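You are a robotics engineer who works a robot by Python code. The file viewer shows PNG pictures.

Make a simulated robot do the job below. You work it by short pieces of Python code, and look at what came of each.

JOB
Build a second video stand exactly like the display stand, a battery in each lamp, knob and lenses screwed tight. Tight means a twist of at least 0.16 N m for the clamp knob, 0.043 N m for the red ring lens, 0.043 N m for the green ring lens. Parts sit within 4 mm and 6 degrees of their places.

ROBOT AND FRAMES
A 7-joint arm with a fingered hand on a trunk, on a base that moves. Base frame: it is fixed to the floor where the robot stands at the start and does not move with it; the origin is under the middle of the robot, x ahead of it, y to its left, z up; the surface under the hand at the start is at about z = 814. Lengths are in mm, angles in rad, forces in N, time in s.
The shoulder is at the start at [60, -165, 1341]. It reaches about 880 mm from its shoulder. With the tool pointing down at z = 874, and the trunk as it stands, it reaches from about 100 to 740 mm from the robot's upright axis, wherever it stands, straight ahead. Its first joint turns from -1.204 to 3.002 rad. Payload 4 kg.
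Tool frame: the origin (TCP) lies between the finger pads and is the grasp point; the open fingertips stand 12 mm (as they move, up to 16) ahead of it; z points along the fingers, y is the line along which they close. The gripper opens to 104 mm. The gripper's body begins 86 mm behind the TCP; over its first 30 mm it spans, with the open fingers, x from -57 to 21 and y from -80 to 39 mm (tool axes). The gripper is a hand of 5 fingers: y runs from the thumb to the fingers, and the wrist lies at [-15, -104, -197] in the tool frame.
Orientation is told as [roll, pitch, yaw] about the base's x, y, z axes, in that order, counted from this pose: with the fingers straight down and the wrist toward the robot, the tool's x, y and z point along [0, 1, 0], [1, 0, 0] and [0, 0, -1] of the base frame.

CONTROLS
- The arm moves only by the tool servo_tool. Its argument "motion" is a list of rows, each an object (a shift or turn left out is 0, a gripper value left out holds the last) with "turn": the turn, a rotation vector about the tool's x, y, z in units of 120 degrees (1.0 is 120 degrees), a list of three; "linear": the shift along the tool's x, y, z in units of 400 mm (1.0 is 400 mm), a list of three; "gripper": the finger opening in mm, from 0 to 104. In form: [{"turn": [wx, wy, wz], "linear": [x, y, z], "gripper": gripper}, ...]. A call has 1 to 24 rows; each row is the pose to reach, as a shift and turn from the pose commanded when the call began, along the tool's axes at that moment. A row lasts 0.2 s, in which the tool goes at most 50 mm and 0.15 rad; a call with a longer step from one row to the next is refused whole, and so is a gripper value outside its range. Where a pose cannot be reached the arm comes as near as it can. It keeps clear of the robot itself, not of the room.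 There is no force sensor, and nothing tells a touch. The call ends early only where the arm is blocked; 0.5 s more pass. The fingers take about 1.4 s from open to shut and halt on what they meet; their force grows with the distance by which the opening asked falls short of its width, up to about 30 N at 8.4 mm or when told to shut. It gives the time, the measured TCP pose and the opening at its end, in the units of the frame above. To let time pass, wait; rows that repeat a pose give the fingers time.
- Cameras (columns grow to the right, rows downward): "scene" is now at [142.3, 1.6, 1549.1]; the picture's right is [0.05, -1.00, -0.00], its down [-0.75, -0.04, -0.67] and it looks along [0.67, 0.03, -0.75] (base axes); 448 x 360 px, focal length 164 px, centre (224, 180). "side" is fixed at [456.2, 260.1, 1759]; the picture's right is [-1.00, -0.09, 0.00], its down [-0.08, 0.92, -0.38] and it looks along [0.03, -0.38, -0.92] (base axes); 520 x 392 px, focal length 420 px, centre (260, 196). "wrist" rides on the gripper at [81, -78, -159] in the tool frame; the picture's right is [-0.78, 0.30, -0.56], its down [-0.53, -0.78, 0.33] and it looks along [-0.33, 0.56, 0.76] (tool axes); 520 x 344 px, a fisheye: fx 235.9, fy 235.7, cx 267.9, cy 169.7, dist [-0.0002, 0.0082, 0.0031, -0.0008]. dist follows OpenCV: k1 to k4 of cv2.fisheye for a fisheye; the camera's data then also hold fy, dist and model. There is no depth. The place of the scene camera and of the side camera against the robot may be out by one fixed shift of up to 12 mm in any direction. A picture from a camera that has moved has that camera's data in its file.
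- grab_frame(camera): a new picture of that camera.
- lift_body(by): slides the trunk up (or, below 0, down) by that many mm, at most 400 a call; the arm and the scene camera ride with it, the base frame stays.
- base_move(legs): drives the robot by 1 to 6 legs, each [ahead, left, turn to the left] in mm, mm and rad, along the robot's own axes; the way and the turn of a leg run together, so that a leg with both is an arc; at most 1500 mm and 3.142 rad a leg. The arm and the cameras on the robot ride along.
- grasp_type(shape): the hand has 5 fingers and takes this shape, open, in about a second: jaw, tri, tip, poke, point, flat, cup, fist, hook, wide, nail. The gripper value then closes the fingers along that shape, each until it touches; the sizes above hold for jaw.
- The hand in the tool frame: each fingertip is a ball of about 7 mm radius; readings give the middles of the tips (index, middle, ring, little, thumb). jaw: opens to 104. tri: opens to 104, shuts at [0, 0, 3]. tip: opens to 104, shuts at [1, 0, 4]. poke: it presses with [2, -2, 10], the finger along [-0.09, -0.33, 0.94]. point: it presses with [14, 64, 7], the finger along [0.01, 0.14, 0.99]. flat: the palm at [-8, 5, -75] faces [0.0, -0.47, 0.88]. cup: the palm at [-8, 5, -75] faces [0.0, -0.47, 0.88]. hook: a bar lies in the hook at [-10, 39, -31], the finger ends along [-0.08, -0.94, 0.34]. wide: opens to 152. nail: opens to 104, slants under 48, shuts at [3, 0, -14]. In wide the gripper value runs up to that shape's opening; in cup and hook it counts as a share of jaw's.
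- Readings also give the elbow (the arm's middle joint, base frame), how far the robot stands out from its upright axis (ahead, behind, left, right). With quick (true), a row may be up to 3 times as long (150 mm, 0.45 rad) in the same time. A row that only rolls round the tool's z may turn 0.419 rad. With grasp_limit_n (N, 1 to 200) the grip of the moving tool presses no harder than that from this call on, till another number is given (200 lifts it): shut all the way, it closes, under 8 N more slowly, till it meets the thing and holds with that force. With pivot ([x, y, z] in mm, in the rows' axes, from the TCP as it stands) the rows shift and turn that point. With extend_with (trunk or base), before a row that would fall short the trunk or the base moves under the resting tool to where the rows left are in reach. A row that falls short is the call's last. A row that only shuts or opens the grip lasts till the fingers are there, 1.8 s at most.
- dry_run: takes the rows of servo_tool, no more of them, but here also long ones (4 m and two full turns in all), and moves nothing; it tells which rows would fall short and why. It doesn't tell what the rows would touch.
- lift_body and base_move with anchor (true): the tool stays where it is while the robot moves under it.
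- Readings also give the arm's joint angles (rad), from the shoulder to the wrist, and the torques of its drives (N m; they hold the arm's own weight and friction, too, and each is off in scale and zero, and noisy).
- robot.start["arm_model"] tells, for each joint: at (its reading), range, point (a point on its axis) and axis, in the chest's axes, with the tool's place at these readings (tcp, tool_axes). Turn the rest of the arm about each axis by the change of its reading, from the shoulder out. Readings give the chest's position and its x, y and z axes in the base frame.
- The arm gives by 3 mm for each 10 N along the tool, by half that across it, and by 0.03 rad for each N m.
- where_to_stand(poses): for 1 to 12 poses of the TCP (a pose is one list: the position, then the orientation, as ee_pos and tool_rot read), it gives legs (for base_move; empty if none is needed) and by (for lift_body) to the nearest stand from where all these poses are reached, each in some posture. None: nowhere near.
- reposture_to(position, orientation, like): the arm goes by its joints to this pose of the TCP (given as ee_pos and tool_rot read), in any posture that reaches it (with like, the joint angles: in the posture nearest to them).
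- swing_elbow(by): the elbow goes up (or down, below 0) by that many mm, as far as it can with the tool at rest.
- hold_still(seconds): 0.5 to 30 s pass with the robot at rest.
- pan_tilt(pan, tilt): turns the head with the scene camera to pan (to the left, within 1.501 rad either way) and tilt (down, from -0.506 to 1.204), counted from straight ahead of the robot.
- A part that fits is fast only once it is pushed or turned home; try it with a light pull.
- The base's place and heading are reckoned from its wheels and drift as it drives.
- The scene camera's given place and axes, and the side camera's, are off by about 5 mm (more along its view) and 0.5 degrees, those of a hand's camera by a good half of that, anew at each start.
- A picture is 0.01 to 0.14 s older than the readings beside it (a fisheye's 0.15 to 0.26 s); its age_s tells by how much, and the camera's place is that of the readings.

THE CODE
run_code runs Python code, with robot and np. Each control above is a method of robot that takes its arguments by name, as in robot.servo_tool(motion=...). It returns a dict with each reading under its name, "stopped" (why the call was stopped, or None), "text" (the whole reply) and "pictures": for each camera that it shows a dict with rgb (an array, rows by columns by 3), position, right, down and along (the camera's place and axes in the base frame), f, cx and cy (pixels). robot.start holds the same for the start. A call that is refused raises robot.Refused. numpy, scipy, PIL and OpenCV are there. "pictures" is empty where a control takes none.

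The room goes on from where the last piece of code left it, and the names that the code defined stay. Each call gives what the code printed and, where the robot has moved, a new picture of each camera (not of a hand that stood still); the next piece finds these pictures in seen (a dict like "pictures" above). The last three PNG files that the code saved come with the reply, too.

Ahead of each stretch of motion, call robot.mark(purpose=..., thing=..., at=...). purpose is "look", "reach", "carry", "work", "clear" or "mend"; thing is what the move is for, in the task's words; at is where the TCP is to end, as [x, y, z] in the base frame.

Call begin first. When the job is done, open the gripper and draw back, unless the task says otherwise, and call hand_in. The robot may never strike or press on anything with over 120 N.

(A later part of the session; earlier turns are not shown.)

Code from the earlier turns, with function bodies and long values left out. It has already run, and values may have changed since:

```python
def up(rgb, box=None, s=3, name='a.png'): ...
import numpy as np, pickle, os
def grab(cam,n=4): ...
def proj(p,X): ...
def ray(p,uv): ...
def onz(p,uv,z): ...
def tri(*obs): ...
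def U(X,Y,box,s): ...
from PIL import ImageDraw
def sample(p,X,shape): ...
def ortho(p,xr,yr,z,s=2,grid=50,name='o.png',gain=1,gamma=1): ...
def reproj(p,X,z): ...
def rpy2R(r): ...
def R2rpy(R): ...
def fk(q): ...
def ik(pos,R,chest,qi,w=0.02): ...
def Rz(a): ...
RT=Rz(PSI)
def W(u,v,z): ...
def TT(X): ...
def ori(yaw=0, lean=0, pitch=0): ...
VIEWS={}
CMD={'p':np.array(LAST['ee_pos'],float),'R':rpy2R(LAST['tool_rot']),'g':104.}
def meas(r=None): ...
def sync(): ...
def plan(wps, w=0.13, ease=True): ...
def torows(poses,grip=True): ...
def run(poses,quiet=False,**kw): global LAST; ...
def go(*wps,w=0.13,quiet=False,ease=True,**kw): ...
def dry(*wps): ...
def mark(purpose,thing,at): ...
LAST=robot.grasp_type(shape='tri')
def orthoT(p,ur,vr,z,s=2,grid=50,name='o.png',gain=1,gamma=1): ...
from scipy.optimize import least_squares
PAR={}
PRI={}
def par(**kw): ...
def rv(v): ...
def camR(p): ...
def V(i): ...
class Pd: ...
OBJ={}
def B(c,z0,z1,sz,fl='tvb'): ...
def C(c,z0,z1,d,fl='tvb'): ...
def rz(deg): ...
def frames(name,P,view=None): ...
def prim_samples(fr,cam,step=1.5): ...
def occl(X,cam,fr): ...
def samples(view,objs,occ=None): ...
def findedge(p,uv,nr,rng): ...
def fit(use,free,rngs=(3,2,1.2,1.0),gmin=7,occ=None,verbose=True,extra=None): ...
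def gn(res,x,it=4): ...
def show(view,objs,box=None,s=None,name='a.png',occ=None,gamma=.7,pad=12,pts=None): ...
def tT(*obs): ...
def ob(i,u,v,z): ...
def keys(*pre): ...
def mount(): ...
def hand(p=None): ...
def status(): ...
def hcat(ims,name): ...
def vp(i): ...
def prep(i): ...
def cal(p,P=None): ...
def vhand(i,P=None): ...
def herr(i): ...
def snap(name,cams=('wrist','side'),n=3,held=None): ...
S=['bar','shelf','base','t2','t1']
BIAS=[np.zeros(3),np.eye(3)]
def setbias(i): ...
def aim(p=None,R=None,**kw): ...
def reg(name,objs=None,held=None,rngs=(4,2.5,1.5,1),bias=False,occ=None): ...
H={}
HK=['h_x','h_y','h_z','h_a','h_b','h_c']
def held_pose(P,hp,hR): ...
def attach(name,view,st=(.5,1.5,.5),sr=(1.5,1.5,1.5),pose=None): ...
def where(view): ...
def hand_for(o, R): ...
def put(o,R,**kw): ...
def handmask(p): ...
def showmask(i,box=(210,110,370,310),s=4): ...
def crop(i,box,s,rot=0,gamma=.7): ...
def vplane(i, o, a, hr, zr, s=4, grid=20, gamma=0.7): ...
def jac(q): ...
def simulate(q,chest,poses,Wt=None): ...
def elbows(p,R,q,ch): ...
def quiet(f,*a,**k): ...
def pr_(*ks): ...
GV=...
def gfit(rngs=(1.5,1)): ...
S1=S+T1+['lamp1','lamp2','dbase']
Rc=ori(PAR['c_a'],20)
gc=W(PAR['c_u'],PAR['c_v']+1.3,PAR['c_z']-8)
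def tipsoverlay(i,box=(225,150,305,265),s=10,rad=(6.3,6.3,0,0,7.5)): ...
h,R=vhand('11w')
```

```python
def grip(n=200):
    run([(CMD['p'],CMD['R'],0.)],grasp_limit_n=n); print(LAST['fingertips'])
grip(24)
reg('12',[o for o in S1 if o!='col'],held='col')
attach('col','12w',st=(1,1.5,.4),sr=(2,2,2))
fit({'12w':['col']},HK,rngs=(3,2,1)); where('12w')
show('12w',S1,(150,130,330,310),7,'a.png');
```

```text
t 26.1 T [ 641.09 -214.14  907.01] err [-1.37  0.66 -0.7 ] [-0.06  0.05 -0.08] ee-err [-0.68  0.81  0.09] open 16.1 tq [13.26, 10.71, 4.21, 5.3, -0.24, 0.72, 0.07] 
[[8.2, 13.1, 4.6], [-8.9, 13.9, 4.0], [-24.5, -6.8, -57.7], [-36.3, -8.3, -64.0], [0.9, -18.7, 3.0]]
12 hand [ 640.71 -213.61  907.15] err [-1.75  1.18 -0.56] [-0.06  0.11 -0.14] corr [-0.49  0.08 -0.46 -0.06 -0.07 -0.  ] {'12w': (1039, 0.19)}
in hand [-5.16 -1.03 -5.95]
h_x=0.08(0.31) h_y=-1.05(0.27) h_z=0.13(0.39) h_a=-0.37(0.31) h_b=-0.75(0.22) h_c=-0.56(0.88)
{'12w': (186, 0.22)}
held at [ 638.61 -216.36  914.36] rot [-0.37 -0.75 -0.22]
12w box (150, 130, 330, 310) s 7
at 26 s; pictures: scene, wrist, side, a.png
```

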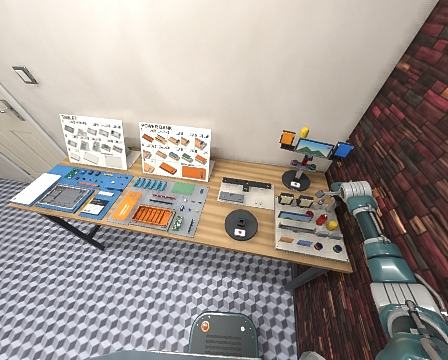

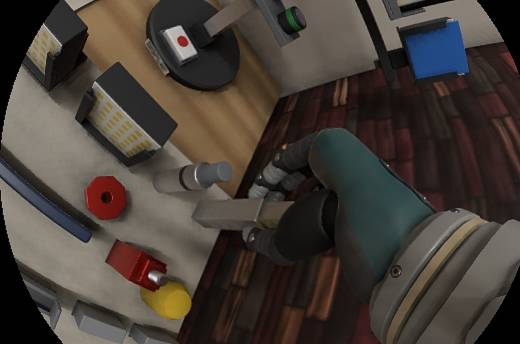

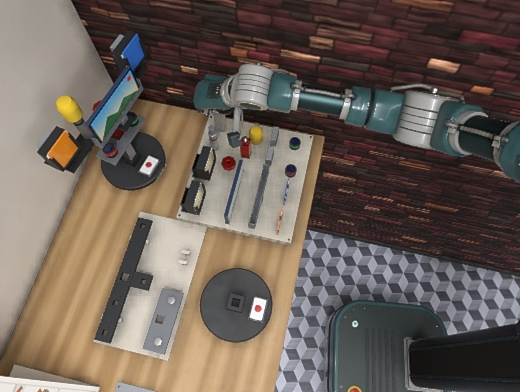

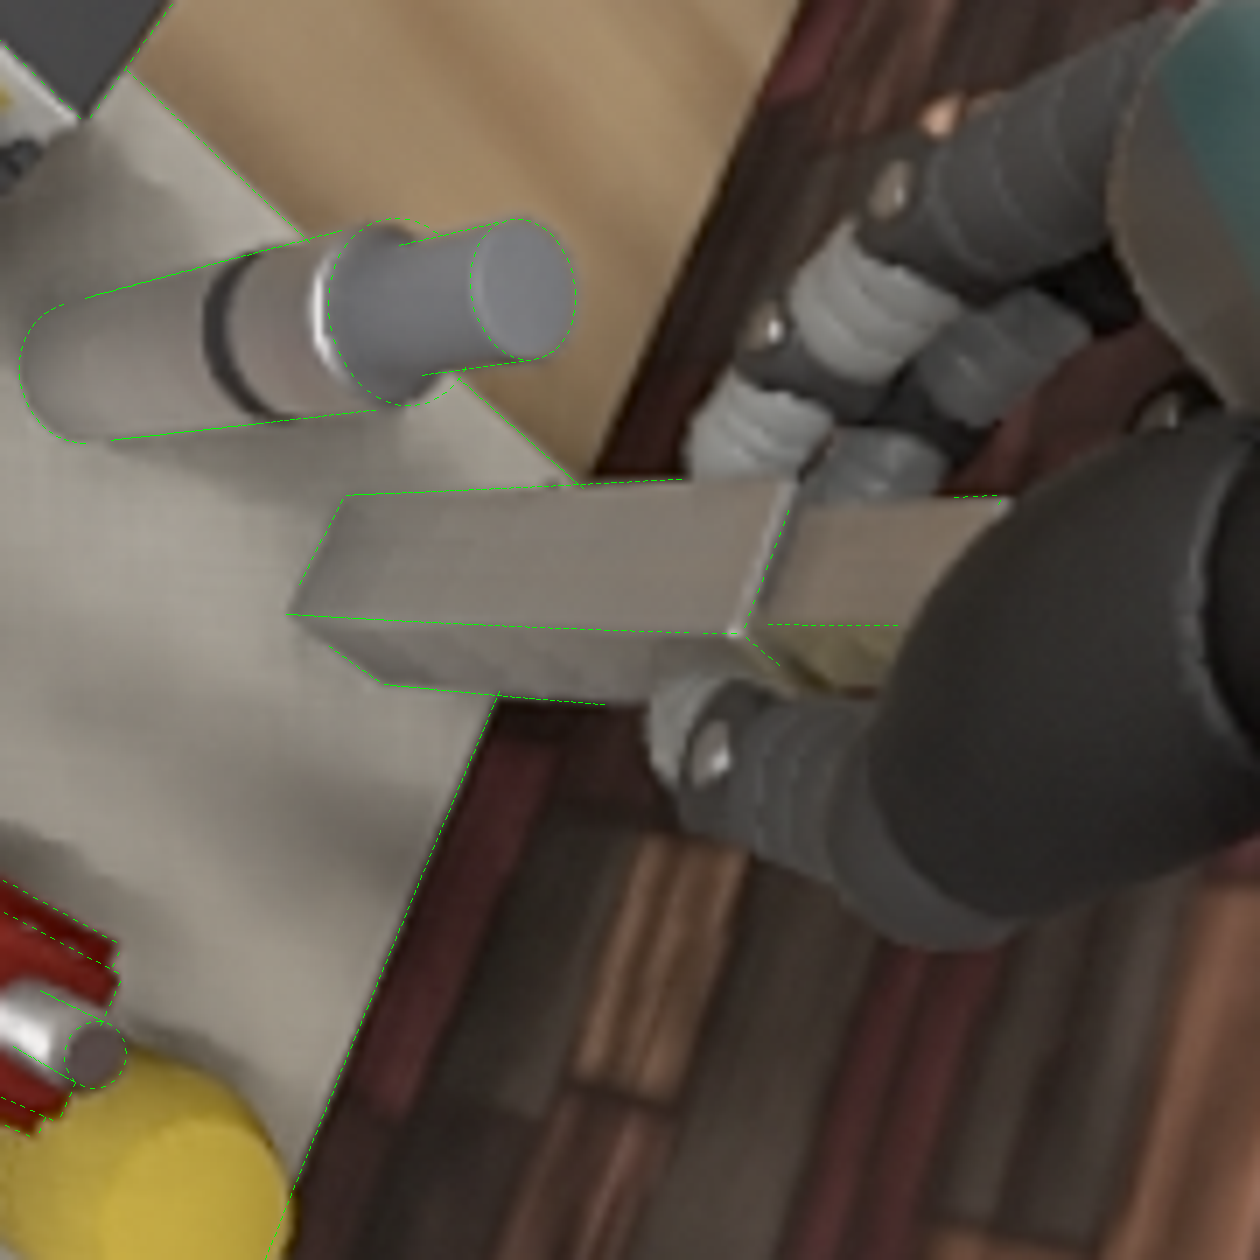

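```python
OBJ['col']=lambda P:((P.c_u,P.c_v,P.c_z),rz(P.c_a),[B((0,0),-P.c_L,0,(P.c_S,)*2,'tvb'),B((0,0),0,P.c_h,(P.c_s,)*2,'tv'),B((0,0),-P.c_L-P.c_p,-P.c_L,(P.c_s2,)*2,'vb')])
par(c_s2=(16,1),c_p=(18,3))
so=np.array([PAR['b_u'],PAR['b_v'],0]); Rb=rz(PAR['b_a']); zs=PAR['b_z']+PAR['b_sh']
PAR['h_a']=PAR['h_b']=0
p0=CMD['p'].copy()
mark('carry','grey column',hand_for(so+[0,0,zs+91.5],Rb)[0])
BIAS[0]=W(-2.4,.5,-.5); BIAS[1]=rv(RT@np.radians([.1,.25,0]))
go(dict(p=p0+[0,0,26],v=9),dict(p=p0+W(0,5,130),b=30),put(so+[40,-130,1045],Rb,b=60),put(so+[0,0,1010],Rb,b=35),put(so+[0,0,zs+91.5+32],Rb))
S2=S+['remote','lamp1','lamp2','dbase']
reg('13',S2,held='col',occ=['col'])
fit({'13w':['col']},HK+['c_p','c_s2'],rngs=(4,2.5,1.5,1)); where('13w')
show('13w',S2+['col'],(140,150,320,300),7,'a.png');
```

```text
t 30.4 T [497.15 203.26 954.89] err [-1.21  0.88  2.76] [-0.07  0.27  0.18] ee-err [-0.48  1.17  1.87] open 12.4 tq [13.73, -0.75, 2.4, 5.92, -0.64, 0.33, 0.07] 
13 hand [496.97 202.44 954.47] err [-1.39  0.05  2.33] [-0.12  0.37  0.12] corr [ 0.29  0.72  0.3  -0.06  0.05 -0.01] {'13w': (1411, 0.11)}
h_x=0.34(0.28) h_y=0.06(0.28) h_z=0.14(0.38) h_a=-1.86(0.25) h_b=1.09(0.20) h_c=0.76(0.86) c_p=18.67(0.91) c_s2=15.61(0.36)
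{'13w': (242, 0.21)}
held at [495.97 199.96 961.59] rot [-2.07  1.21  0.51]
13w box (140, 150, 320, 300) s 7
at 30 s; pictures: scene, wrist, side, a.png
```

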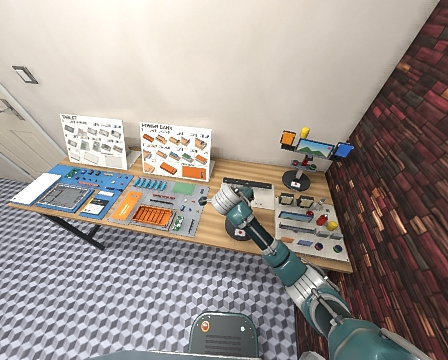

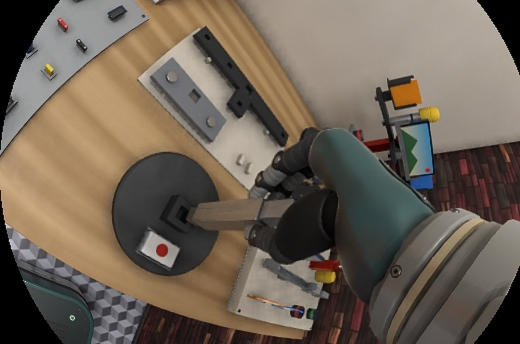

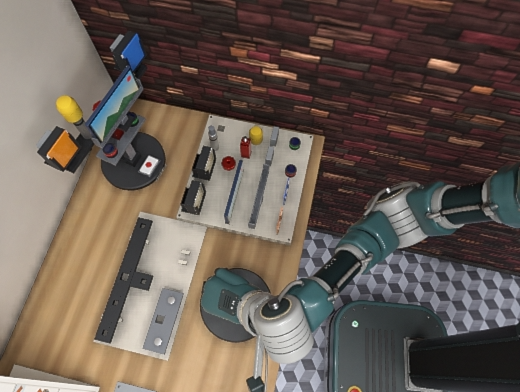

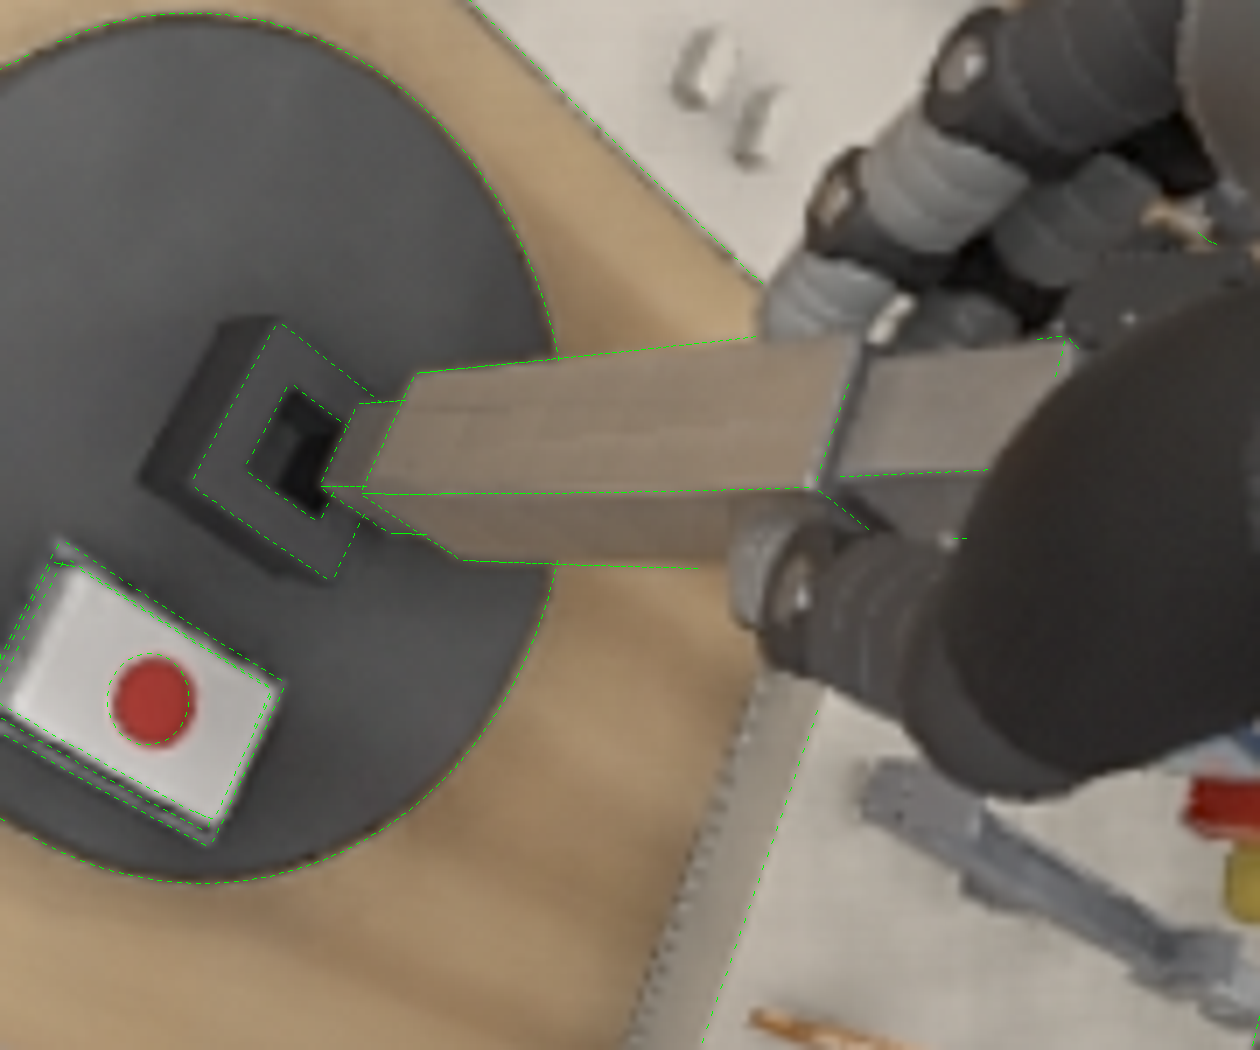

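```python
print(LAST['fingertips'],LAST['joint angles'],LAST['chest position'])
setbias('13w')
def tip(view,loc):
    o,R=held_pose(PAR,*vhand(view)); return o+R@np.array(loc,float)
Lc=PAR['c_L']+PAR['c_p']
go(put(so+[0,0,zs+Lc+3.5],Rb,v=6))
reg('14',S2,held='col',occ=['col'])
fit({'14w':['col']},HK,rngs=(2.5,1.5,1)); where('14w'); print(tip('14w',(0,0,-Lc)),so,zs,LAST['fingertips'])
show('14w',S2+['col'],(160,180,240,250),14,'a.png');
```

```text
[[8.2, 13.1, 4.6], [-8.9, 13.9, 4.0], [-24.8, -4.0, -65.8], [-37.4, -4.7, -72.0], [-1.5, -18.5, 3.2]] [0.422, 0.204, -0.763, 1.815, -0.274, -1.78, 0.667] [11.7, 195.8, 1340.6]
t 31.4 T [494.85 202.12 941.33] err [-1.58 -0.68  1.65] [ 0.08  0.13 -0.1 ] ee-err [-1.97 -0.83  2.62] open 12.4 tq [12.9, -1.72, 2.26, 5.82, -0.77, 0.46, 0.11] 
14 hand [494.85 201.97 942.43] err [-1.58 -0.84  2.75] [-0.13  0.25  0.31] corr [ 0.07  0.43 -0.36  0.21  0.11 -0.45] {'14w': (1420, 0.13)}
h_x=0.28(0.35) h_y=0.06(0.28) h_z=0.07(0.38) h_a=-1.83(0.23) h_b=1.24(0.19) h_c=0.31(0.90)
{'14w': (235, 0.23)}
held at [493.62 199.23 949.52] rot [ 0.03  0.04 -1.17]
[493.55 199.29 839.35] [493.83 200.16   0.  ] 835.3460512157982 [[8.2, 13.1, 4.6], [-8.9, 13.9, 4.0], [-24.8, -4.0, -65.8], [-37.4, -4.7, -72.0], [-1.5, -18.5, 3.2]]
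14w box (160, 180, 240, 250) s 14
at 31 s; pictures: scene, wrist, side, a.png
```

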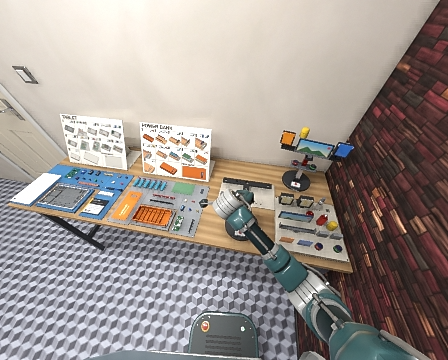

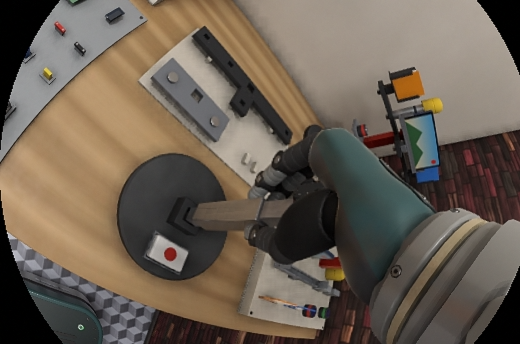

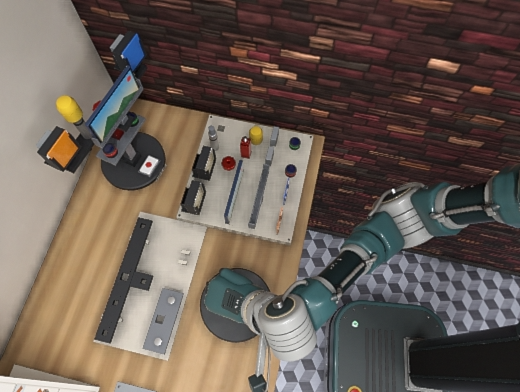

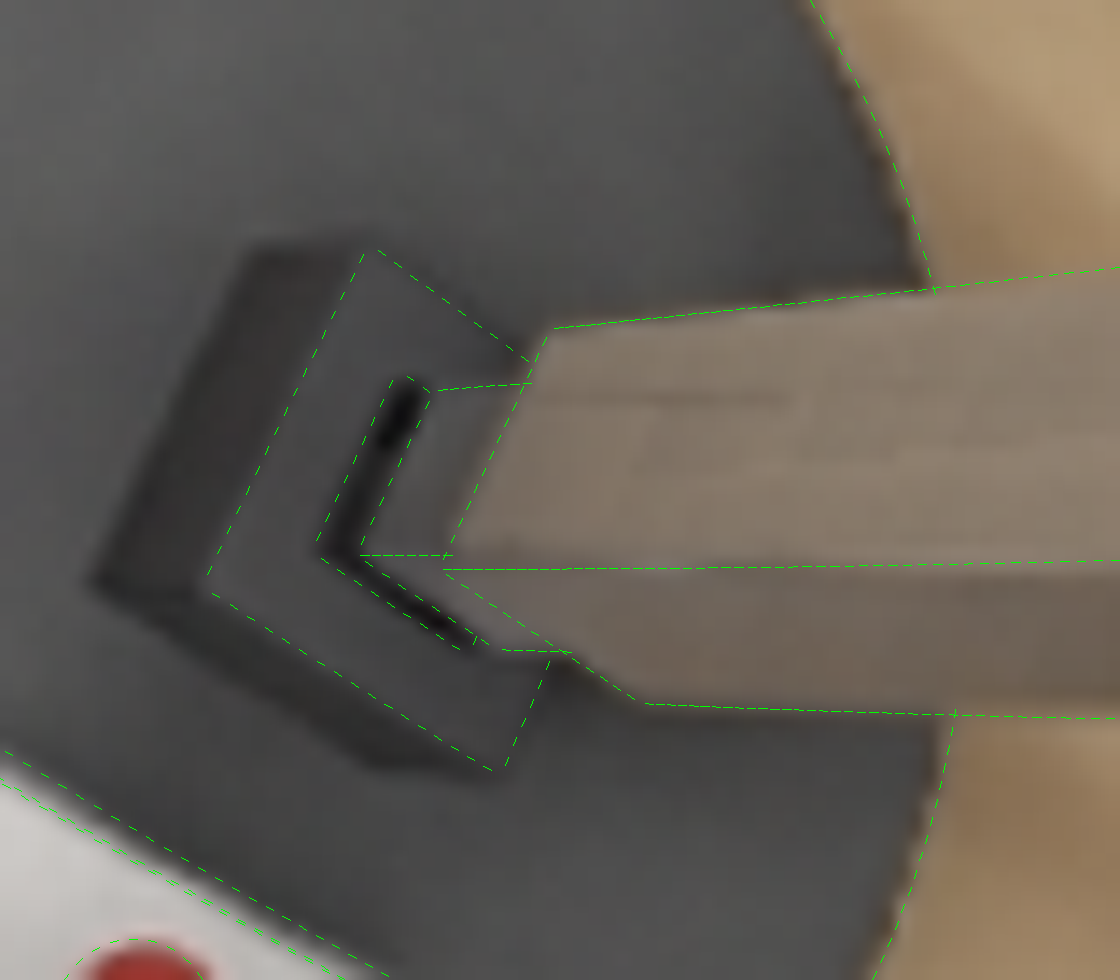

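```python
setbias('14w')
go(put(so+[0,0,zs+Lc+1.5],Rb,v=3),put(so+[0,0,zs+Lc-6],Rb,v=3))
reg('15',S2,held='col',occ=['col'])
fit({'15w':['col']},HK,rngs=(2.5,1.5,1)); where('15w'); print(tip('15w',(0,0,-Lc)))
show('15w',S2+['col'],(160,170,290,260),9,'a.png');
```

```text
t 32.5 T [496.05 203.84 936.42] err [-0.58  0.1   6.75] [ 0.16 -0.21 -0.3 ] ee-err [-1.1   1.52  6.93] open 12.8 tq [8.49, -0.95, 0.84, 2.33, 0.7, 0.24, 0.14] 
15 hand [495.73 204.12 936.55] err [-0.9   0.38  6.88] [ 0.12 -0.11 -0.26] corr [ 0.24  0.22  0.2  -0.    0.02 -0.06] {'15w': (1399, 0.12)}
h_x=-0.66(0.29) h_y=-0.05(0.27) h_z=-0.06(0.38) h_a=-1.60(0.25) h_b=1.24(0.18) h_c=1.49(0.73)
{'15w': (231, 0.17)}
held at [494.29 200.51 944.04] rot [ 0.46 -0.38 -0.33]
[495.02 201.4  833.87]
15w box (160, 170, 290, 260) s 9
at 33 s; pictures: scene, wrist, side, a.png
```

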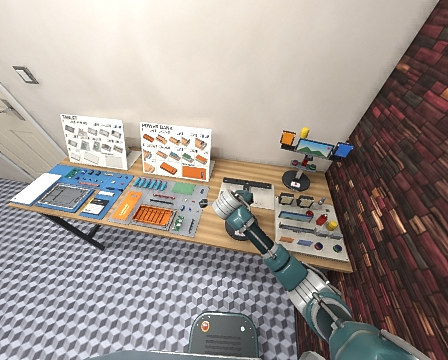

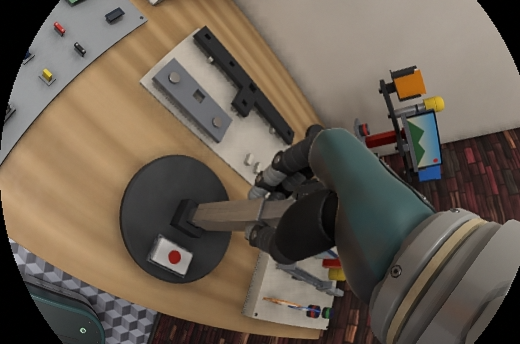

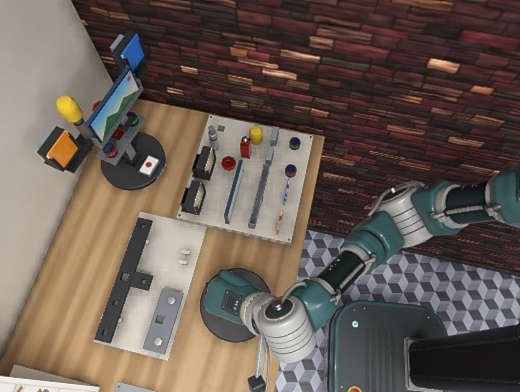

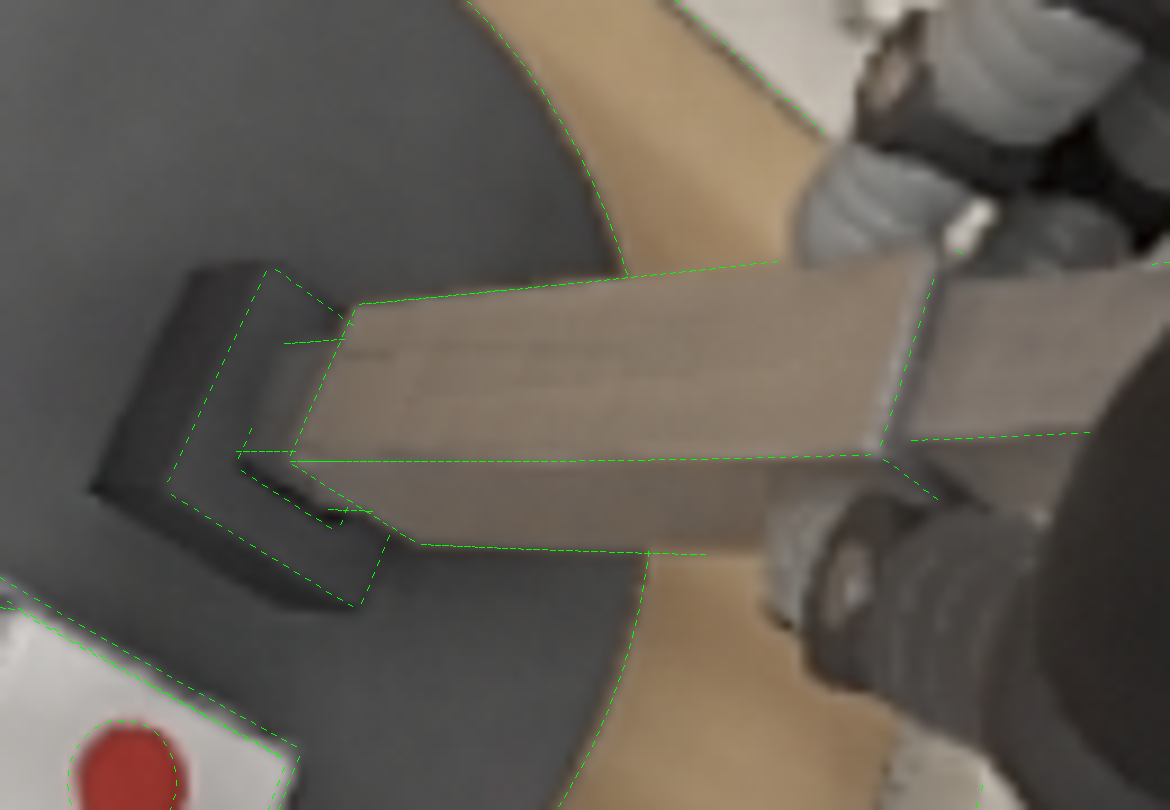

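```python
par(c_p=(17.3,.3)); Lc=PAR['c_L']+PAR['c_p']
fit({'15w':['col']},HK,rngs=(1.5,1)); print(tip('15w',(0,0,-Lc)))
p0=CMD['p'].copy()
go(dict(p=p0+[0,0,4.5],v=4),dict(p=p0+W(-.4,-1.1,5.8),v=3))
reg('16',S2,held='col',occ=['col'])
fit({'16w':['col']},HK,rngs=(2.5,1.5,1)); where('16w'); print(tip('16w',(0,0,-Lc)),so)
hcat([show('16w',S2+['col'],(165,190,215,245),14,None),crop('16w',(165,190,215,245),14,gamma=.5)],'a.png');
```

```text
h_x=-0.63(0.29) h_y=-0.07(0.27) h_z=-0.03(0.38) h_a=-1.45(0.23) h_b=1.35(0.17) h_c=1.45(0.74)
{'15w': (226, 0.15)}
[494.79 201.7  835.2 ]
t 34.1 T [494.75 203.75 937.48] err [-1.48  1.12  2.01] [ 0.16  0.19 -0.24] ee-err [-0.42  2.05  1.63] open 11.1 tq [11.33, -1.3, 1.77, 5.07, -0.48, 0.25, 0.1] 
16 hand [494.77 203.5  936.97] err [-1.46  0.86  1.5 ] [ 0.12  0.21 -0.29] corr [-0.13  0.7   0.35 -0.05  0.05 -0.05] {'16w': (1417, 0.11)}
h_x=-0.06(0.49) h_y=-0.59(0.44) h_z=0.02(0.39) h_a=-1.80(0.31) h_b=1.17(0.29) h_c=0.58(1.25)
{'16w': (58, 0.43)}
held at [492.85 200.45 944.2 ] rot [ 0.27 -0.12 -1.26]
[493.08 200.96 835.4 ] [493.83 200.16   0.  ]
16w box (165, 190, 215, 245) s 14
at 34 s; pictures: scene, wrist, side, a.png
```

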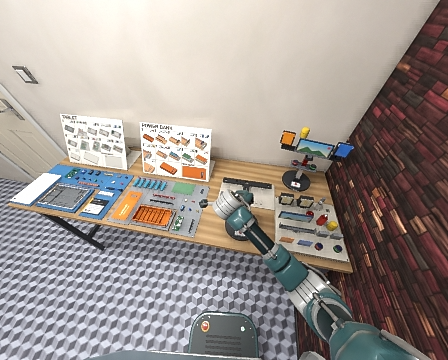

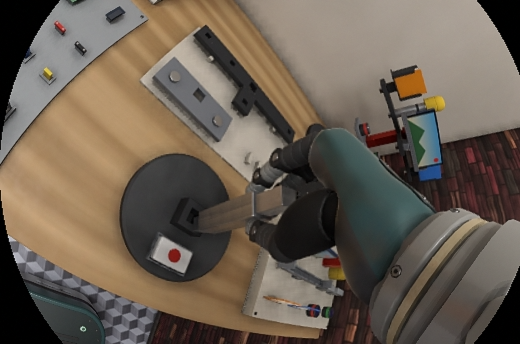

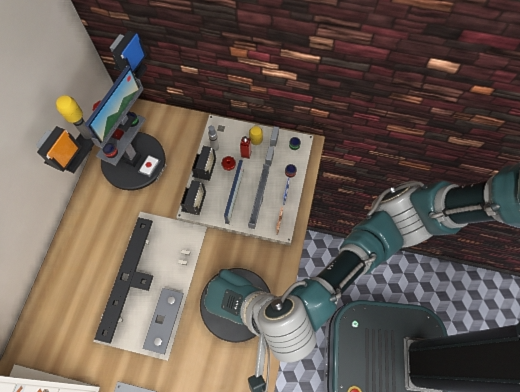

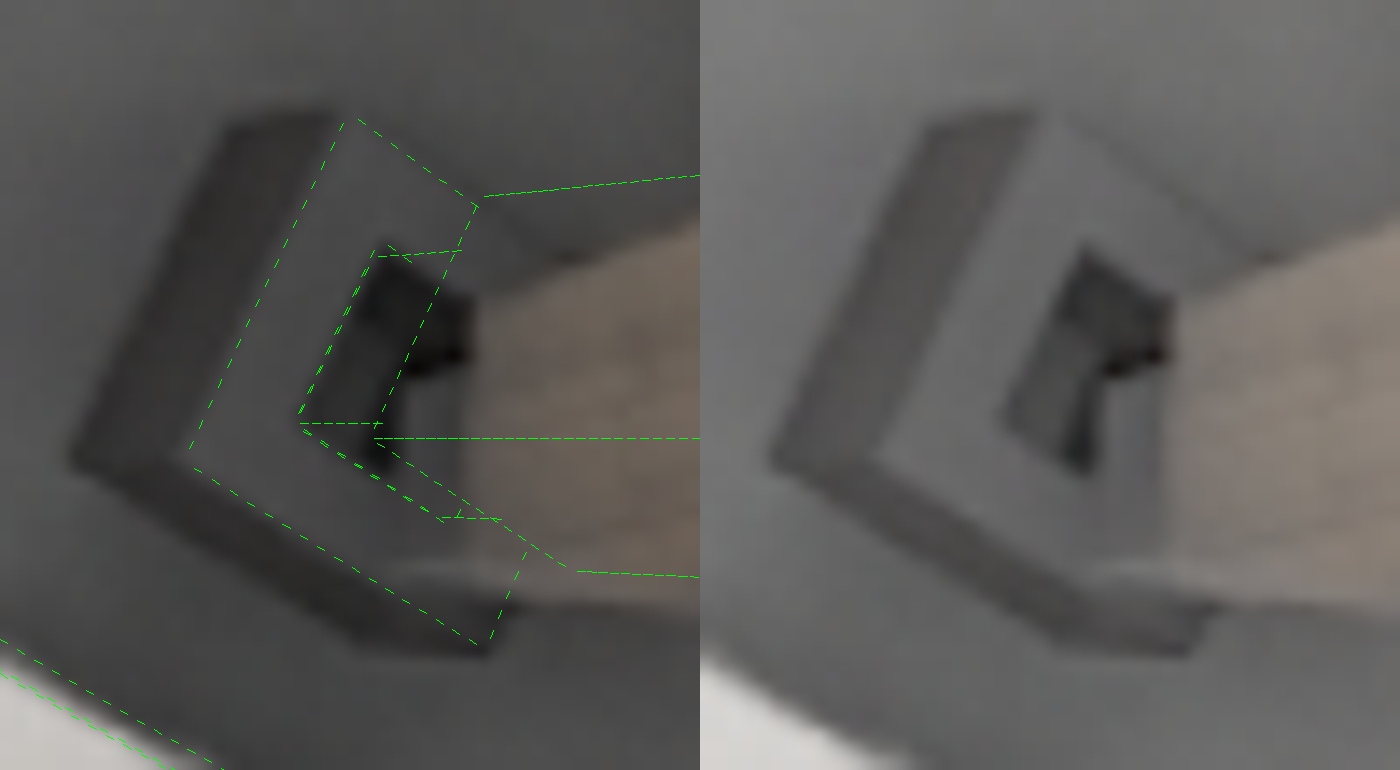

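```python
print(LAST['fingertips'])
snap('16b',held='col'); print(np.abs(VIEWS['16bw']['f32']-VIEWS['16w']['f32']).max())
hcat([crop('16bw',(160,130,340,290),8)],'a.png')
hcat([crop('15w',(230,140,330,270),7),crop('16bw',(230,140,330,270),7)],'b.png')
```

```text
[[12.2, 13.3, 4.2], [-10.1, 7.6, 1.4], [-24.8, -4.0, -65.8], [-37.4, -4.7, -72.0], [-0.5, -12.6, 2.6]]
6.0
at 34 s; pictures: a.png, b.png
```

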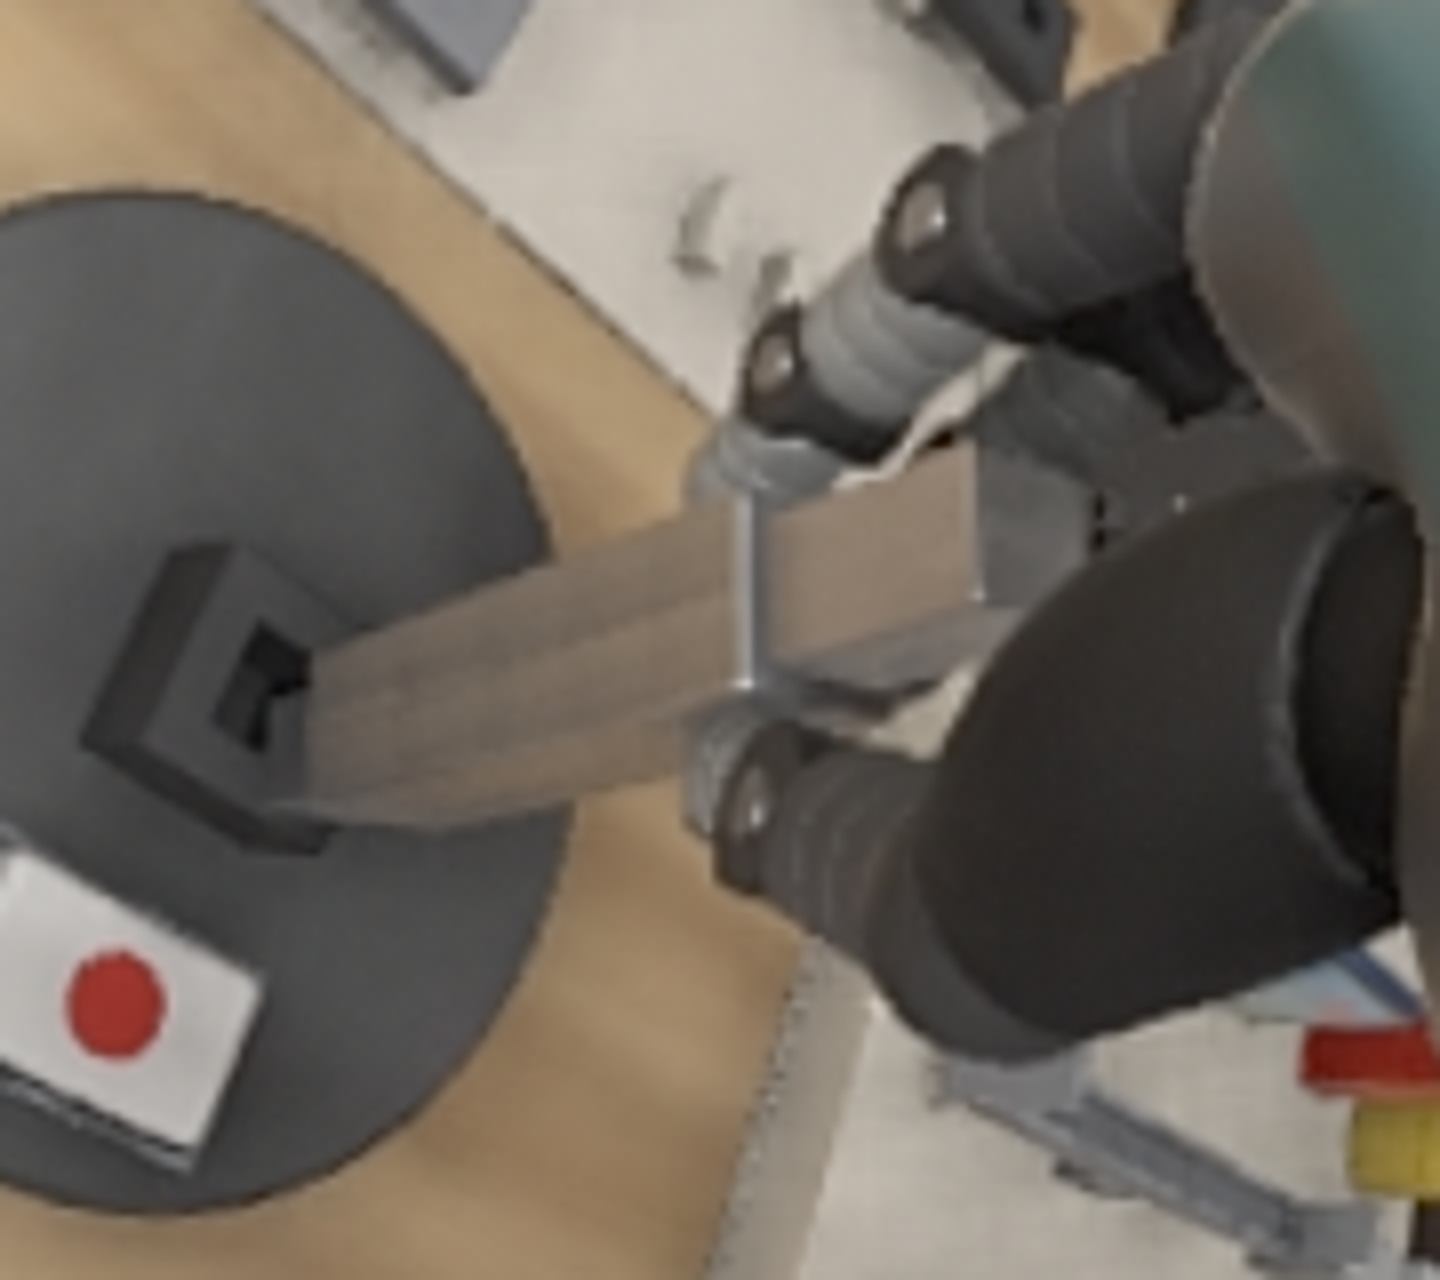

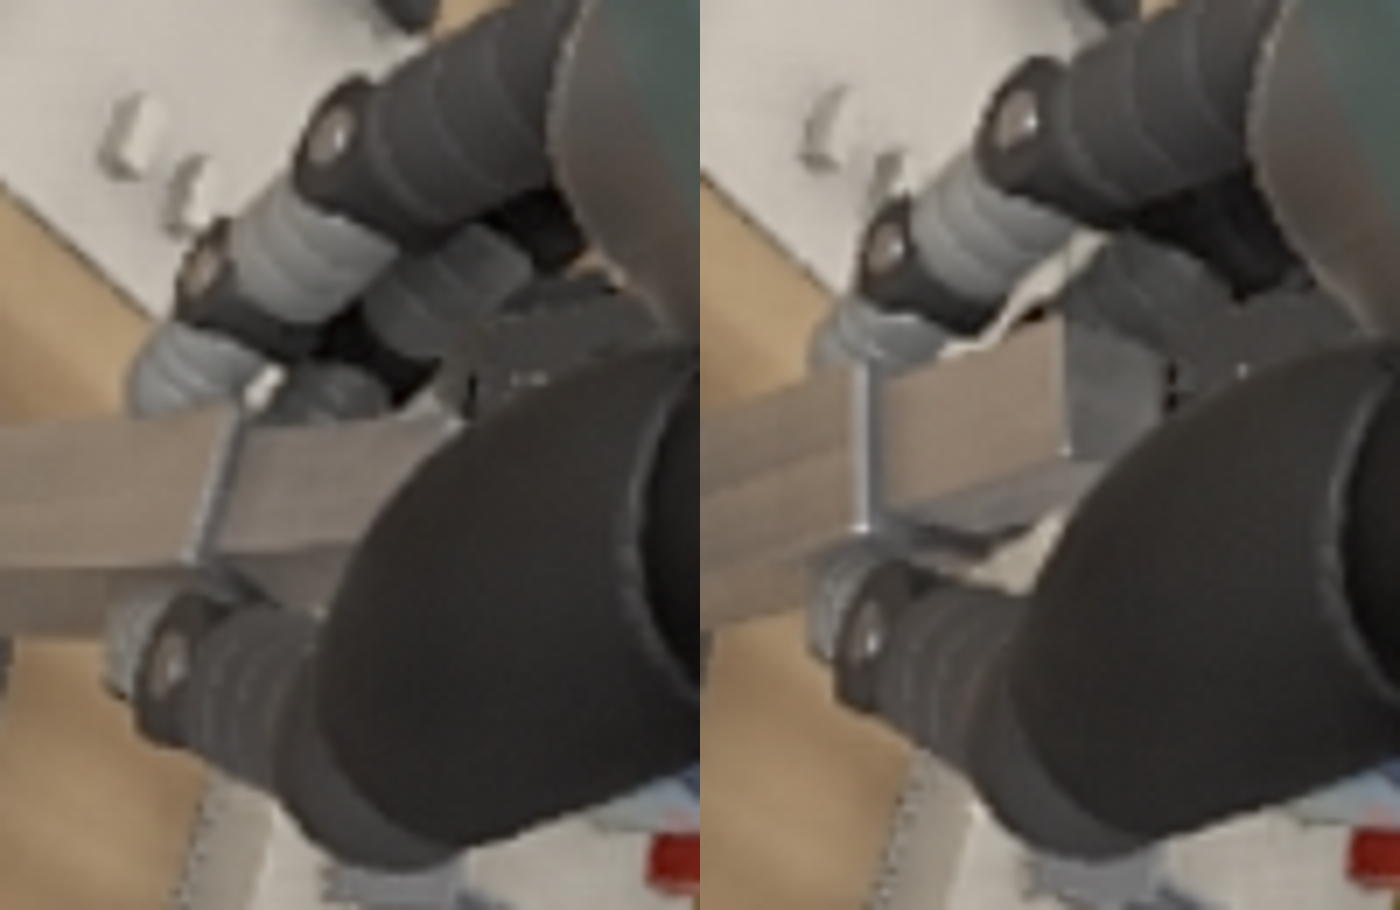

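```python
def pnp(view,pairs,free=HK,sig=.5):
    c=V(view); hp,hR=vhand(view)
    def res(x):
        P=dict(PAR); P.update(zip(free,x)); o,R=held_pose(P,hp,hR)
        X=(o+np.array([l for l,_ in pairs],float)@R.T)@RT.T
        return np.r_[((proj(c,X)-np.array([u for _,u in pairs]))/sig).ravel(),[(P[k]-PRI[k][0])/PRI[k][1] for k in free]]
    s=least_squares(res,[PAR[k] for k in free]); PAR.update(zip(free,s.x)); print(s.x,res(s.x)[:-len(free)]*sig)
def rebase(st=(.5,.5,.3),sr=(1.5,1.5,1.5)):
    H['o']=H['o']+np.array([PAR[k] for k in HK[:3]]); H['R']=H['R']@rv(np.radians([PAR[k] for k in HK[3:]]))
    for k,s in zip(HK,list(st)+list(sr)): par(**{k:(0,s)})
rebase((6,6,1.5),(15,15,30))
e=10.8
pnp('16w',[((e,e,0),(252.75,191.25)),((-e,e,0),(253.1,215.5)),((8,8,26.5),(281.9,185)),((-8,8,26.5),(282.75,204.75)),((8,-8,26.5),(296,190.25)),((e,e,-91.5),(199,211.9)),((-e,e,-91.5),(197.9,230)),((-e,-e,-91.5),(214.4,233.5))])
fit({'16w':['col']},HK,rngs=(2,1.5,1)); where('16w'); print(tip('16w',(0,0,-Lc)),so)
show('16w',S2+['col'],(160,150,320,260),8,'a.png');
print(held_pose(PAR,*vhand('16w'))[1])
```

```text
[ 6.71  5.33 -0.58 -8.04  6.2  17.69] [ 1.66 -1.41  0.98  0.4  -0.6  -0.18 -0.78  0.97 -0.83 -0.11  0.02 -0.59 -0.47  0.64  0.02  0.34]
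h_x=5.54(0.55) h_y=6.71(0.60) h_z=0.34(1.00) h_a=-7.39(0.30) h_b=7.11(0.22) h_c=18.46(0.91)
{'16w': (196, 0.2)}
held at [499.8  205.35 942.31] rot [-7.06  7.03 17.21]
[488.71 190.23 835.14] [493.83 200.16   0.  ]
16w box (160, 150, 320, 260) s 8
[[ 0.95 -0.3   0.1 ]
 [ 0.29  0.95  0.14]
 [-0.14 -0.1   0.99]]
at 34 s; pictures: a.png
```

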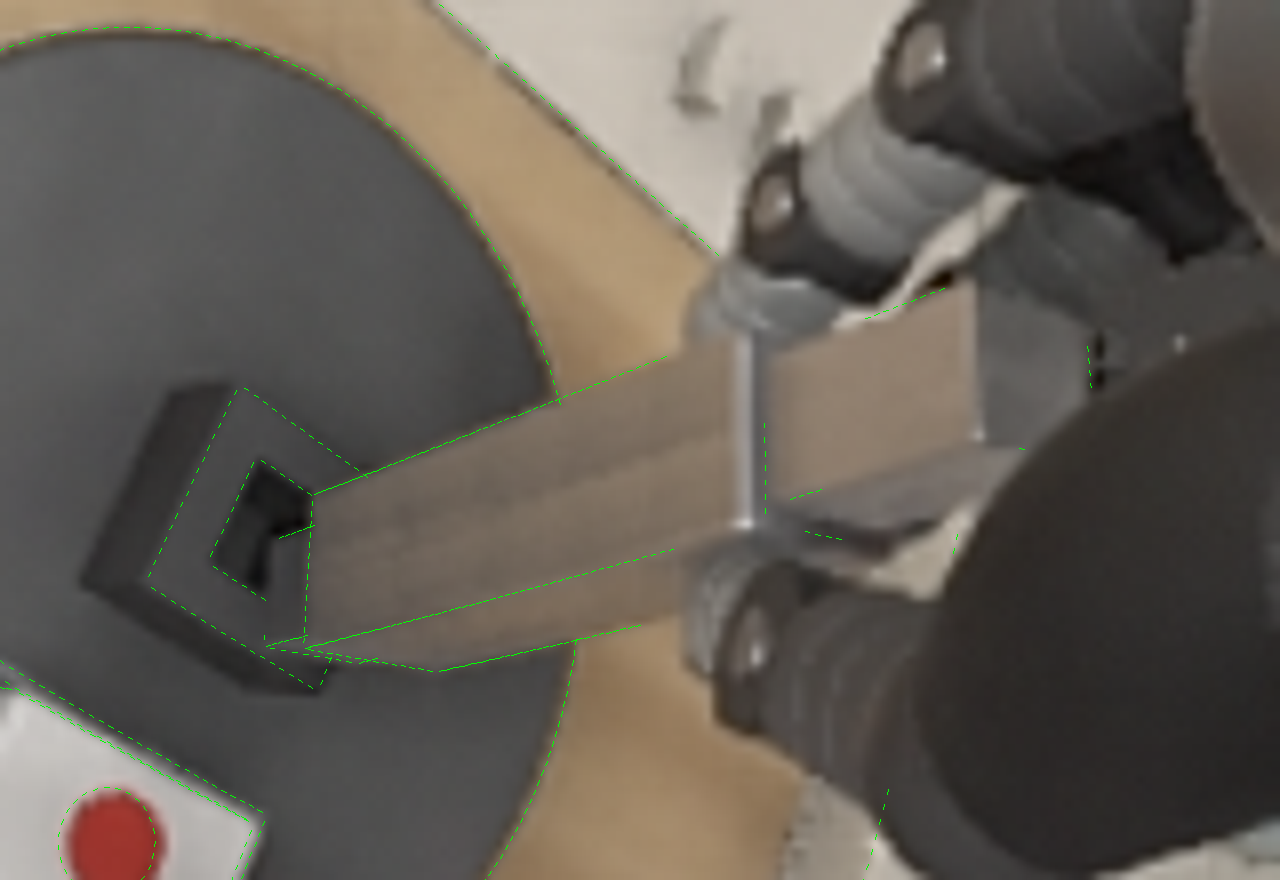

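```python
rebase((.7,.7,.7),(2,2,3))
BIAS[0]=W(-1.5,0,2.2); BIAS[1]=rv(RT@np.radians([0,.25,0]))
mark('mend','grey column',hand_for(so+[0,0,zs+Lc],Rb)[0])
p0=CMD['p'].copy()
go(dict(p=p0+[0,0,7],v=6,b=3),put(so+[0,0,zs+Lc+10],Rb,v=6),put(so+[0,0,zs+Lc+4],Rb,v=4),w=.08)
reg('17',S2,held='col',occ=['col'])
fit({'17w':['col']},HK,rngs=(3,2,1.5,1)); where('17w'); print(tip('17w',(0,0,-Lc)),so,LAST['fingertips'])
show('17w',S2+['col'],(160,150,320,260),8,'a.png');
```

```text
t 36.2 T [488.78 201.93 940.36] err [-1.99  1.39  0.44] [-0.15  0.5  -0.07] ee-err [-1.65 -0.11  0.08] open 10.2 tq [12.19, -1.64, 1.52, 6.15, -0.73, 0.32, 0.04] 
17 hand [489.79 201.43 939.98] err [-0.98  0.89  0.07] [ 0.01  0.43 -0.08] corr [-0.03 -0.65  0.3   0.03 -0.03  0.06] {'17w': (1497, 0.13)}
h_x=0.23(0.31) h_y=-0.23(0.36) h_z=0.39(0.51) h_a=-0.75(0.21) h_b=-1.31(0.16) h_c=-5.83(0.78)
{'17w': (203, 0.14)}
held at [494.26 201.25 945.54] rot [-0.75 -1.12 -6.83]
[496.3  199.69 836.77] [493.83 200.16   0.  ] [[8.1, 16.2, 5.5], [-9.8, 7.2, 3.0], [-24.8, -4.0, -65.8], [-37.4, -4.7, -72.0], [0.9, -14.0, 2.5]]
17w box (160, 150, 320, 260) s 8
at 36 s; pictures: scene, wrist, side, a.png
```

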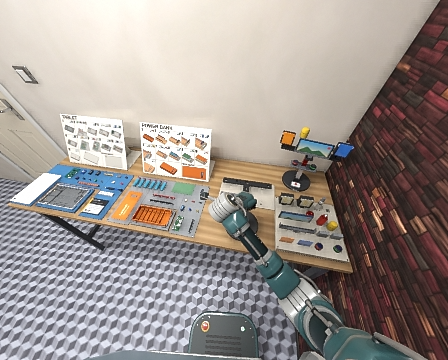

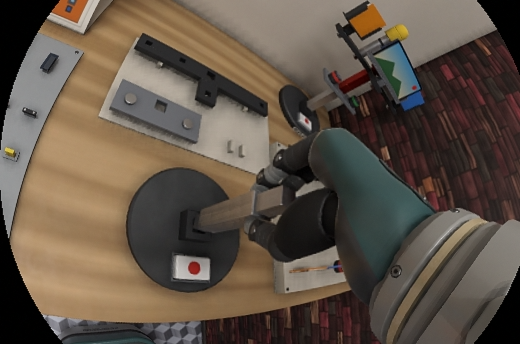

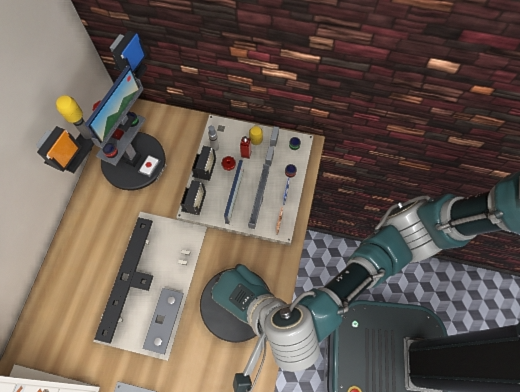

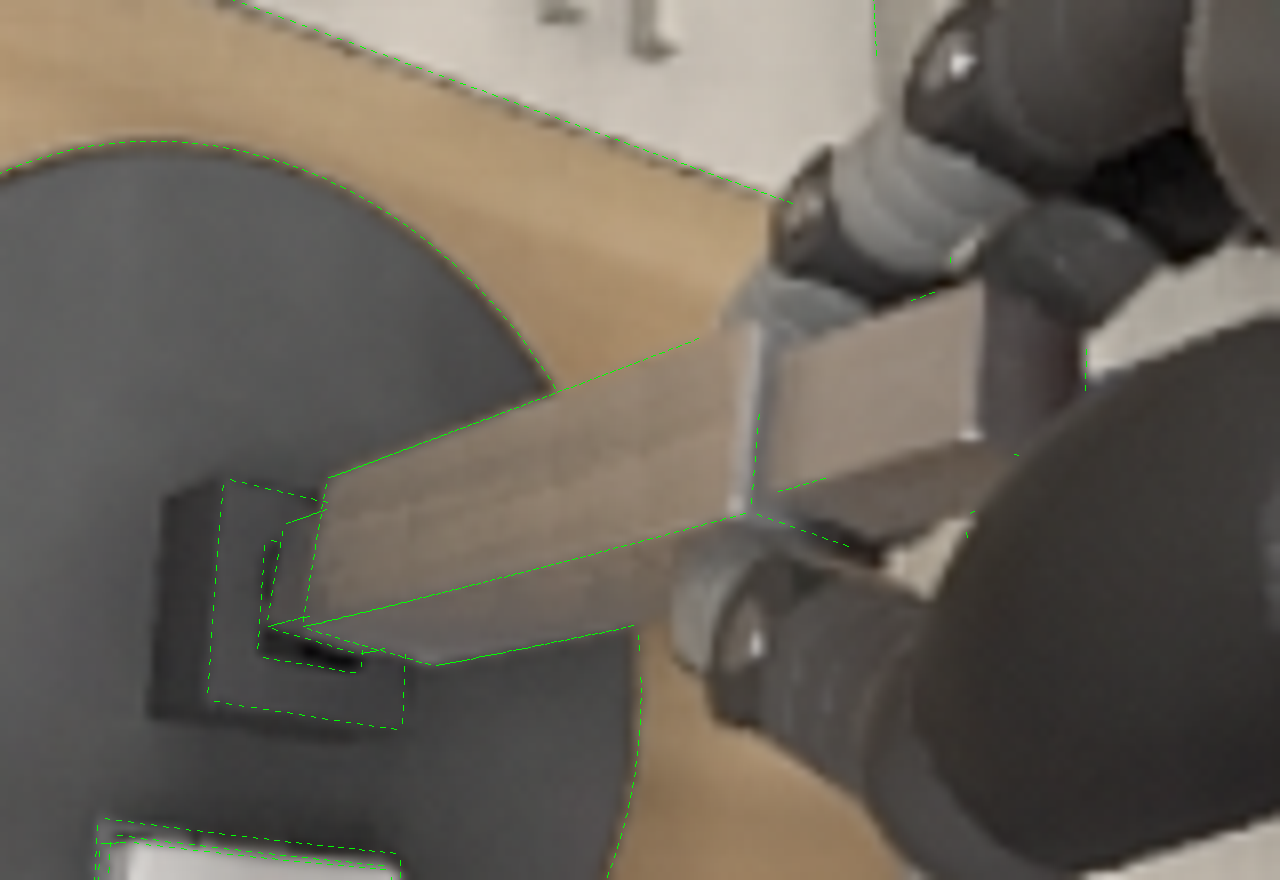

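```python
rebase((.7,.7,.7),(2,2,3)); setbias('17w')
go(put(so+[0,0,zs+Lc+3.5],Rb,v=3),put(so+[0,0,zs+Lc+2],Rb,v=2),w=.05)
reg('18',S2,held='col',occ=['col'])
fit({'18w':['col']},HK,rngs=(3,2,1.5,1)); where('18w'); print(tip('18w',(0,0,-Lc)),so,LAST['fingertips'])
hcat([show('18w',S2+['col'],(172,195,222,250),14,None),crop('18w',(172,195,222,250),14,gamma=.5)],'a.png');
```

```text
t 37.2 T [488.78 198.73 941.27] err [-1.45 -0.33  0.66] [-0.01  0.27  0.04] ee-err [-0.17  0.39  0.99] open 10.3 tq [12.61, -1.99, 1.93, 5.86, -0.66, 0.42, 0.04] 
18 hand [489.56 198.75 941.51] err [-0.67 -0.31  0.9 ] [-0.04  0.11 -0.15] corr [-0.09 -0.11  0.22 -0.05  0.15  0.18] {'18w': (1427, 0.13)}
h_x=-0.25(0.31) h_y=-0.17(0.34) h_z=0.06(0.51) h_a=-0.50(0.20) h_b=0.14(0.16) h_c=1.07(0.73)
{'18w': (220, 0.16)}
held at [493.88 198.76 946.97] rot [-0.55 -0.18  0.08]
[494.22 197.7  838.18] [493.83 200.16   0.  ] [[8.6, 16.0, 4.4], [-10.1, 7.9, 2.7], [-24.8, -4.0, -65.8], [-37.4, -4.7, -72.0], [-1.5, -13.0, 1.6]]
18w box (172, 195, 222, 250) s 14
at 37 s; pictures: scene, wrist, side, a.png
```

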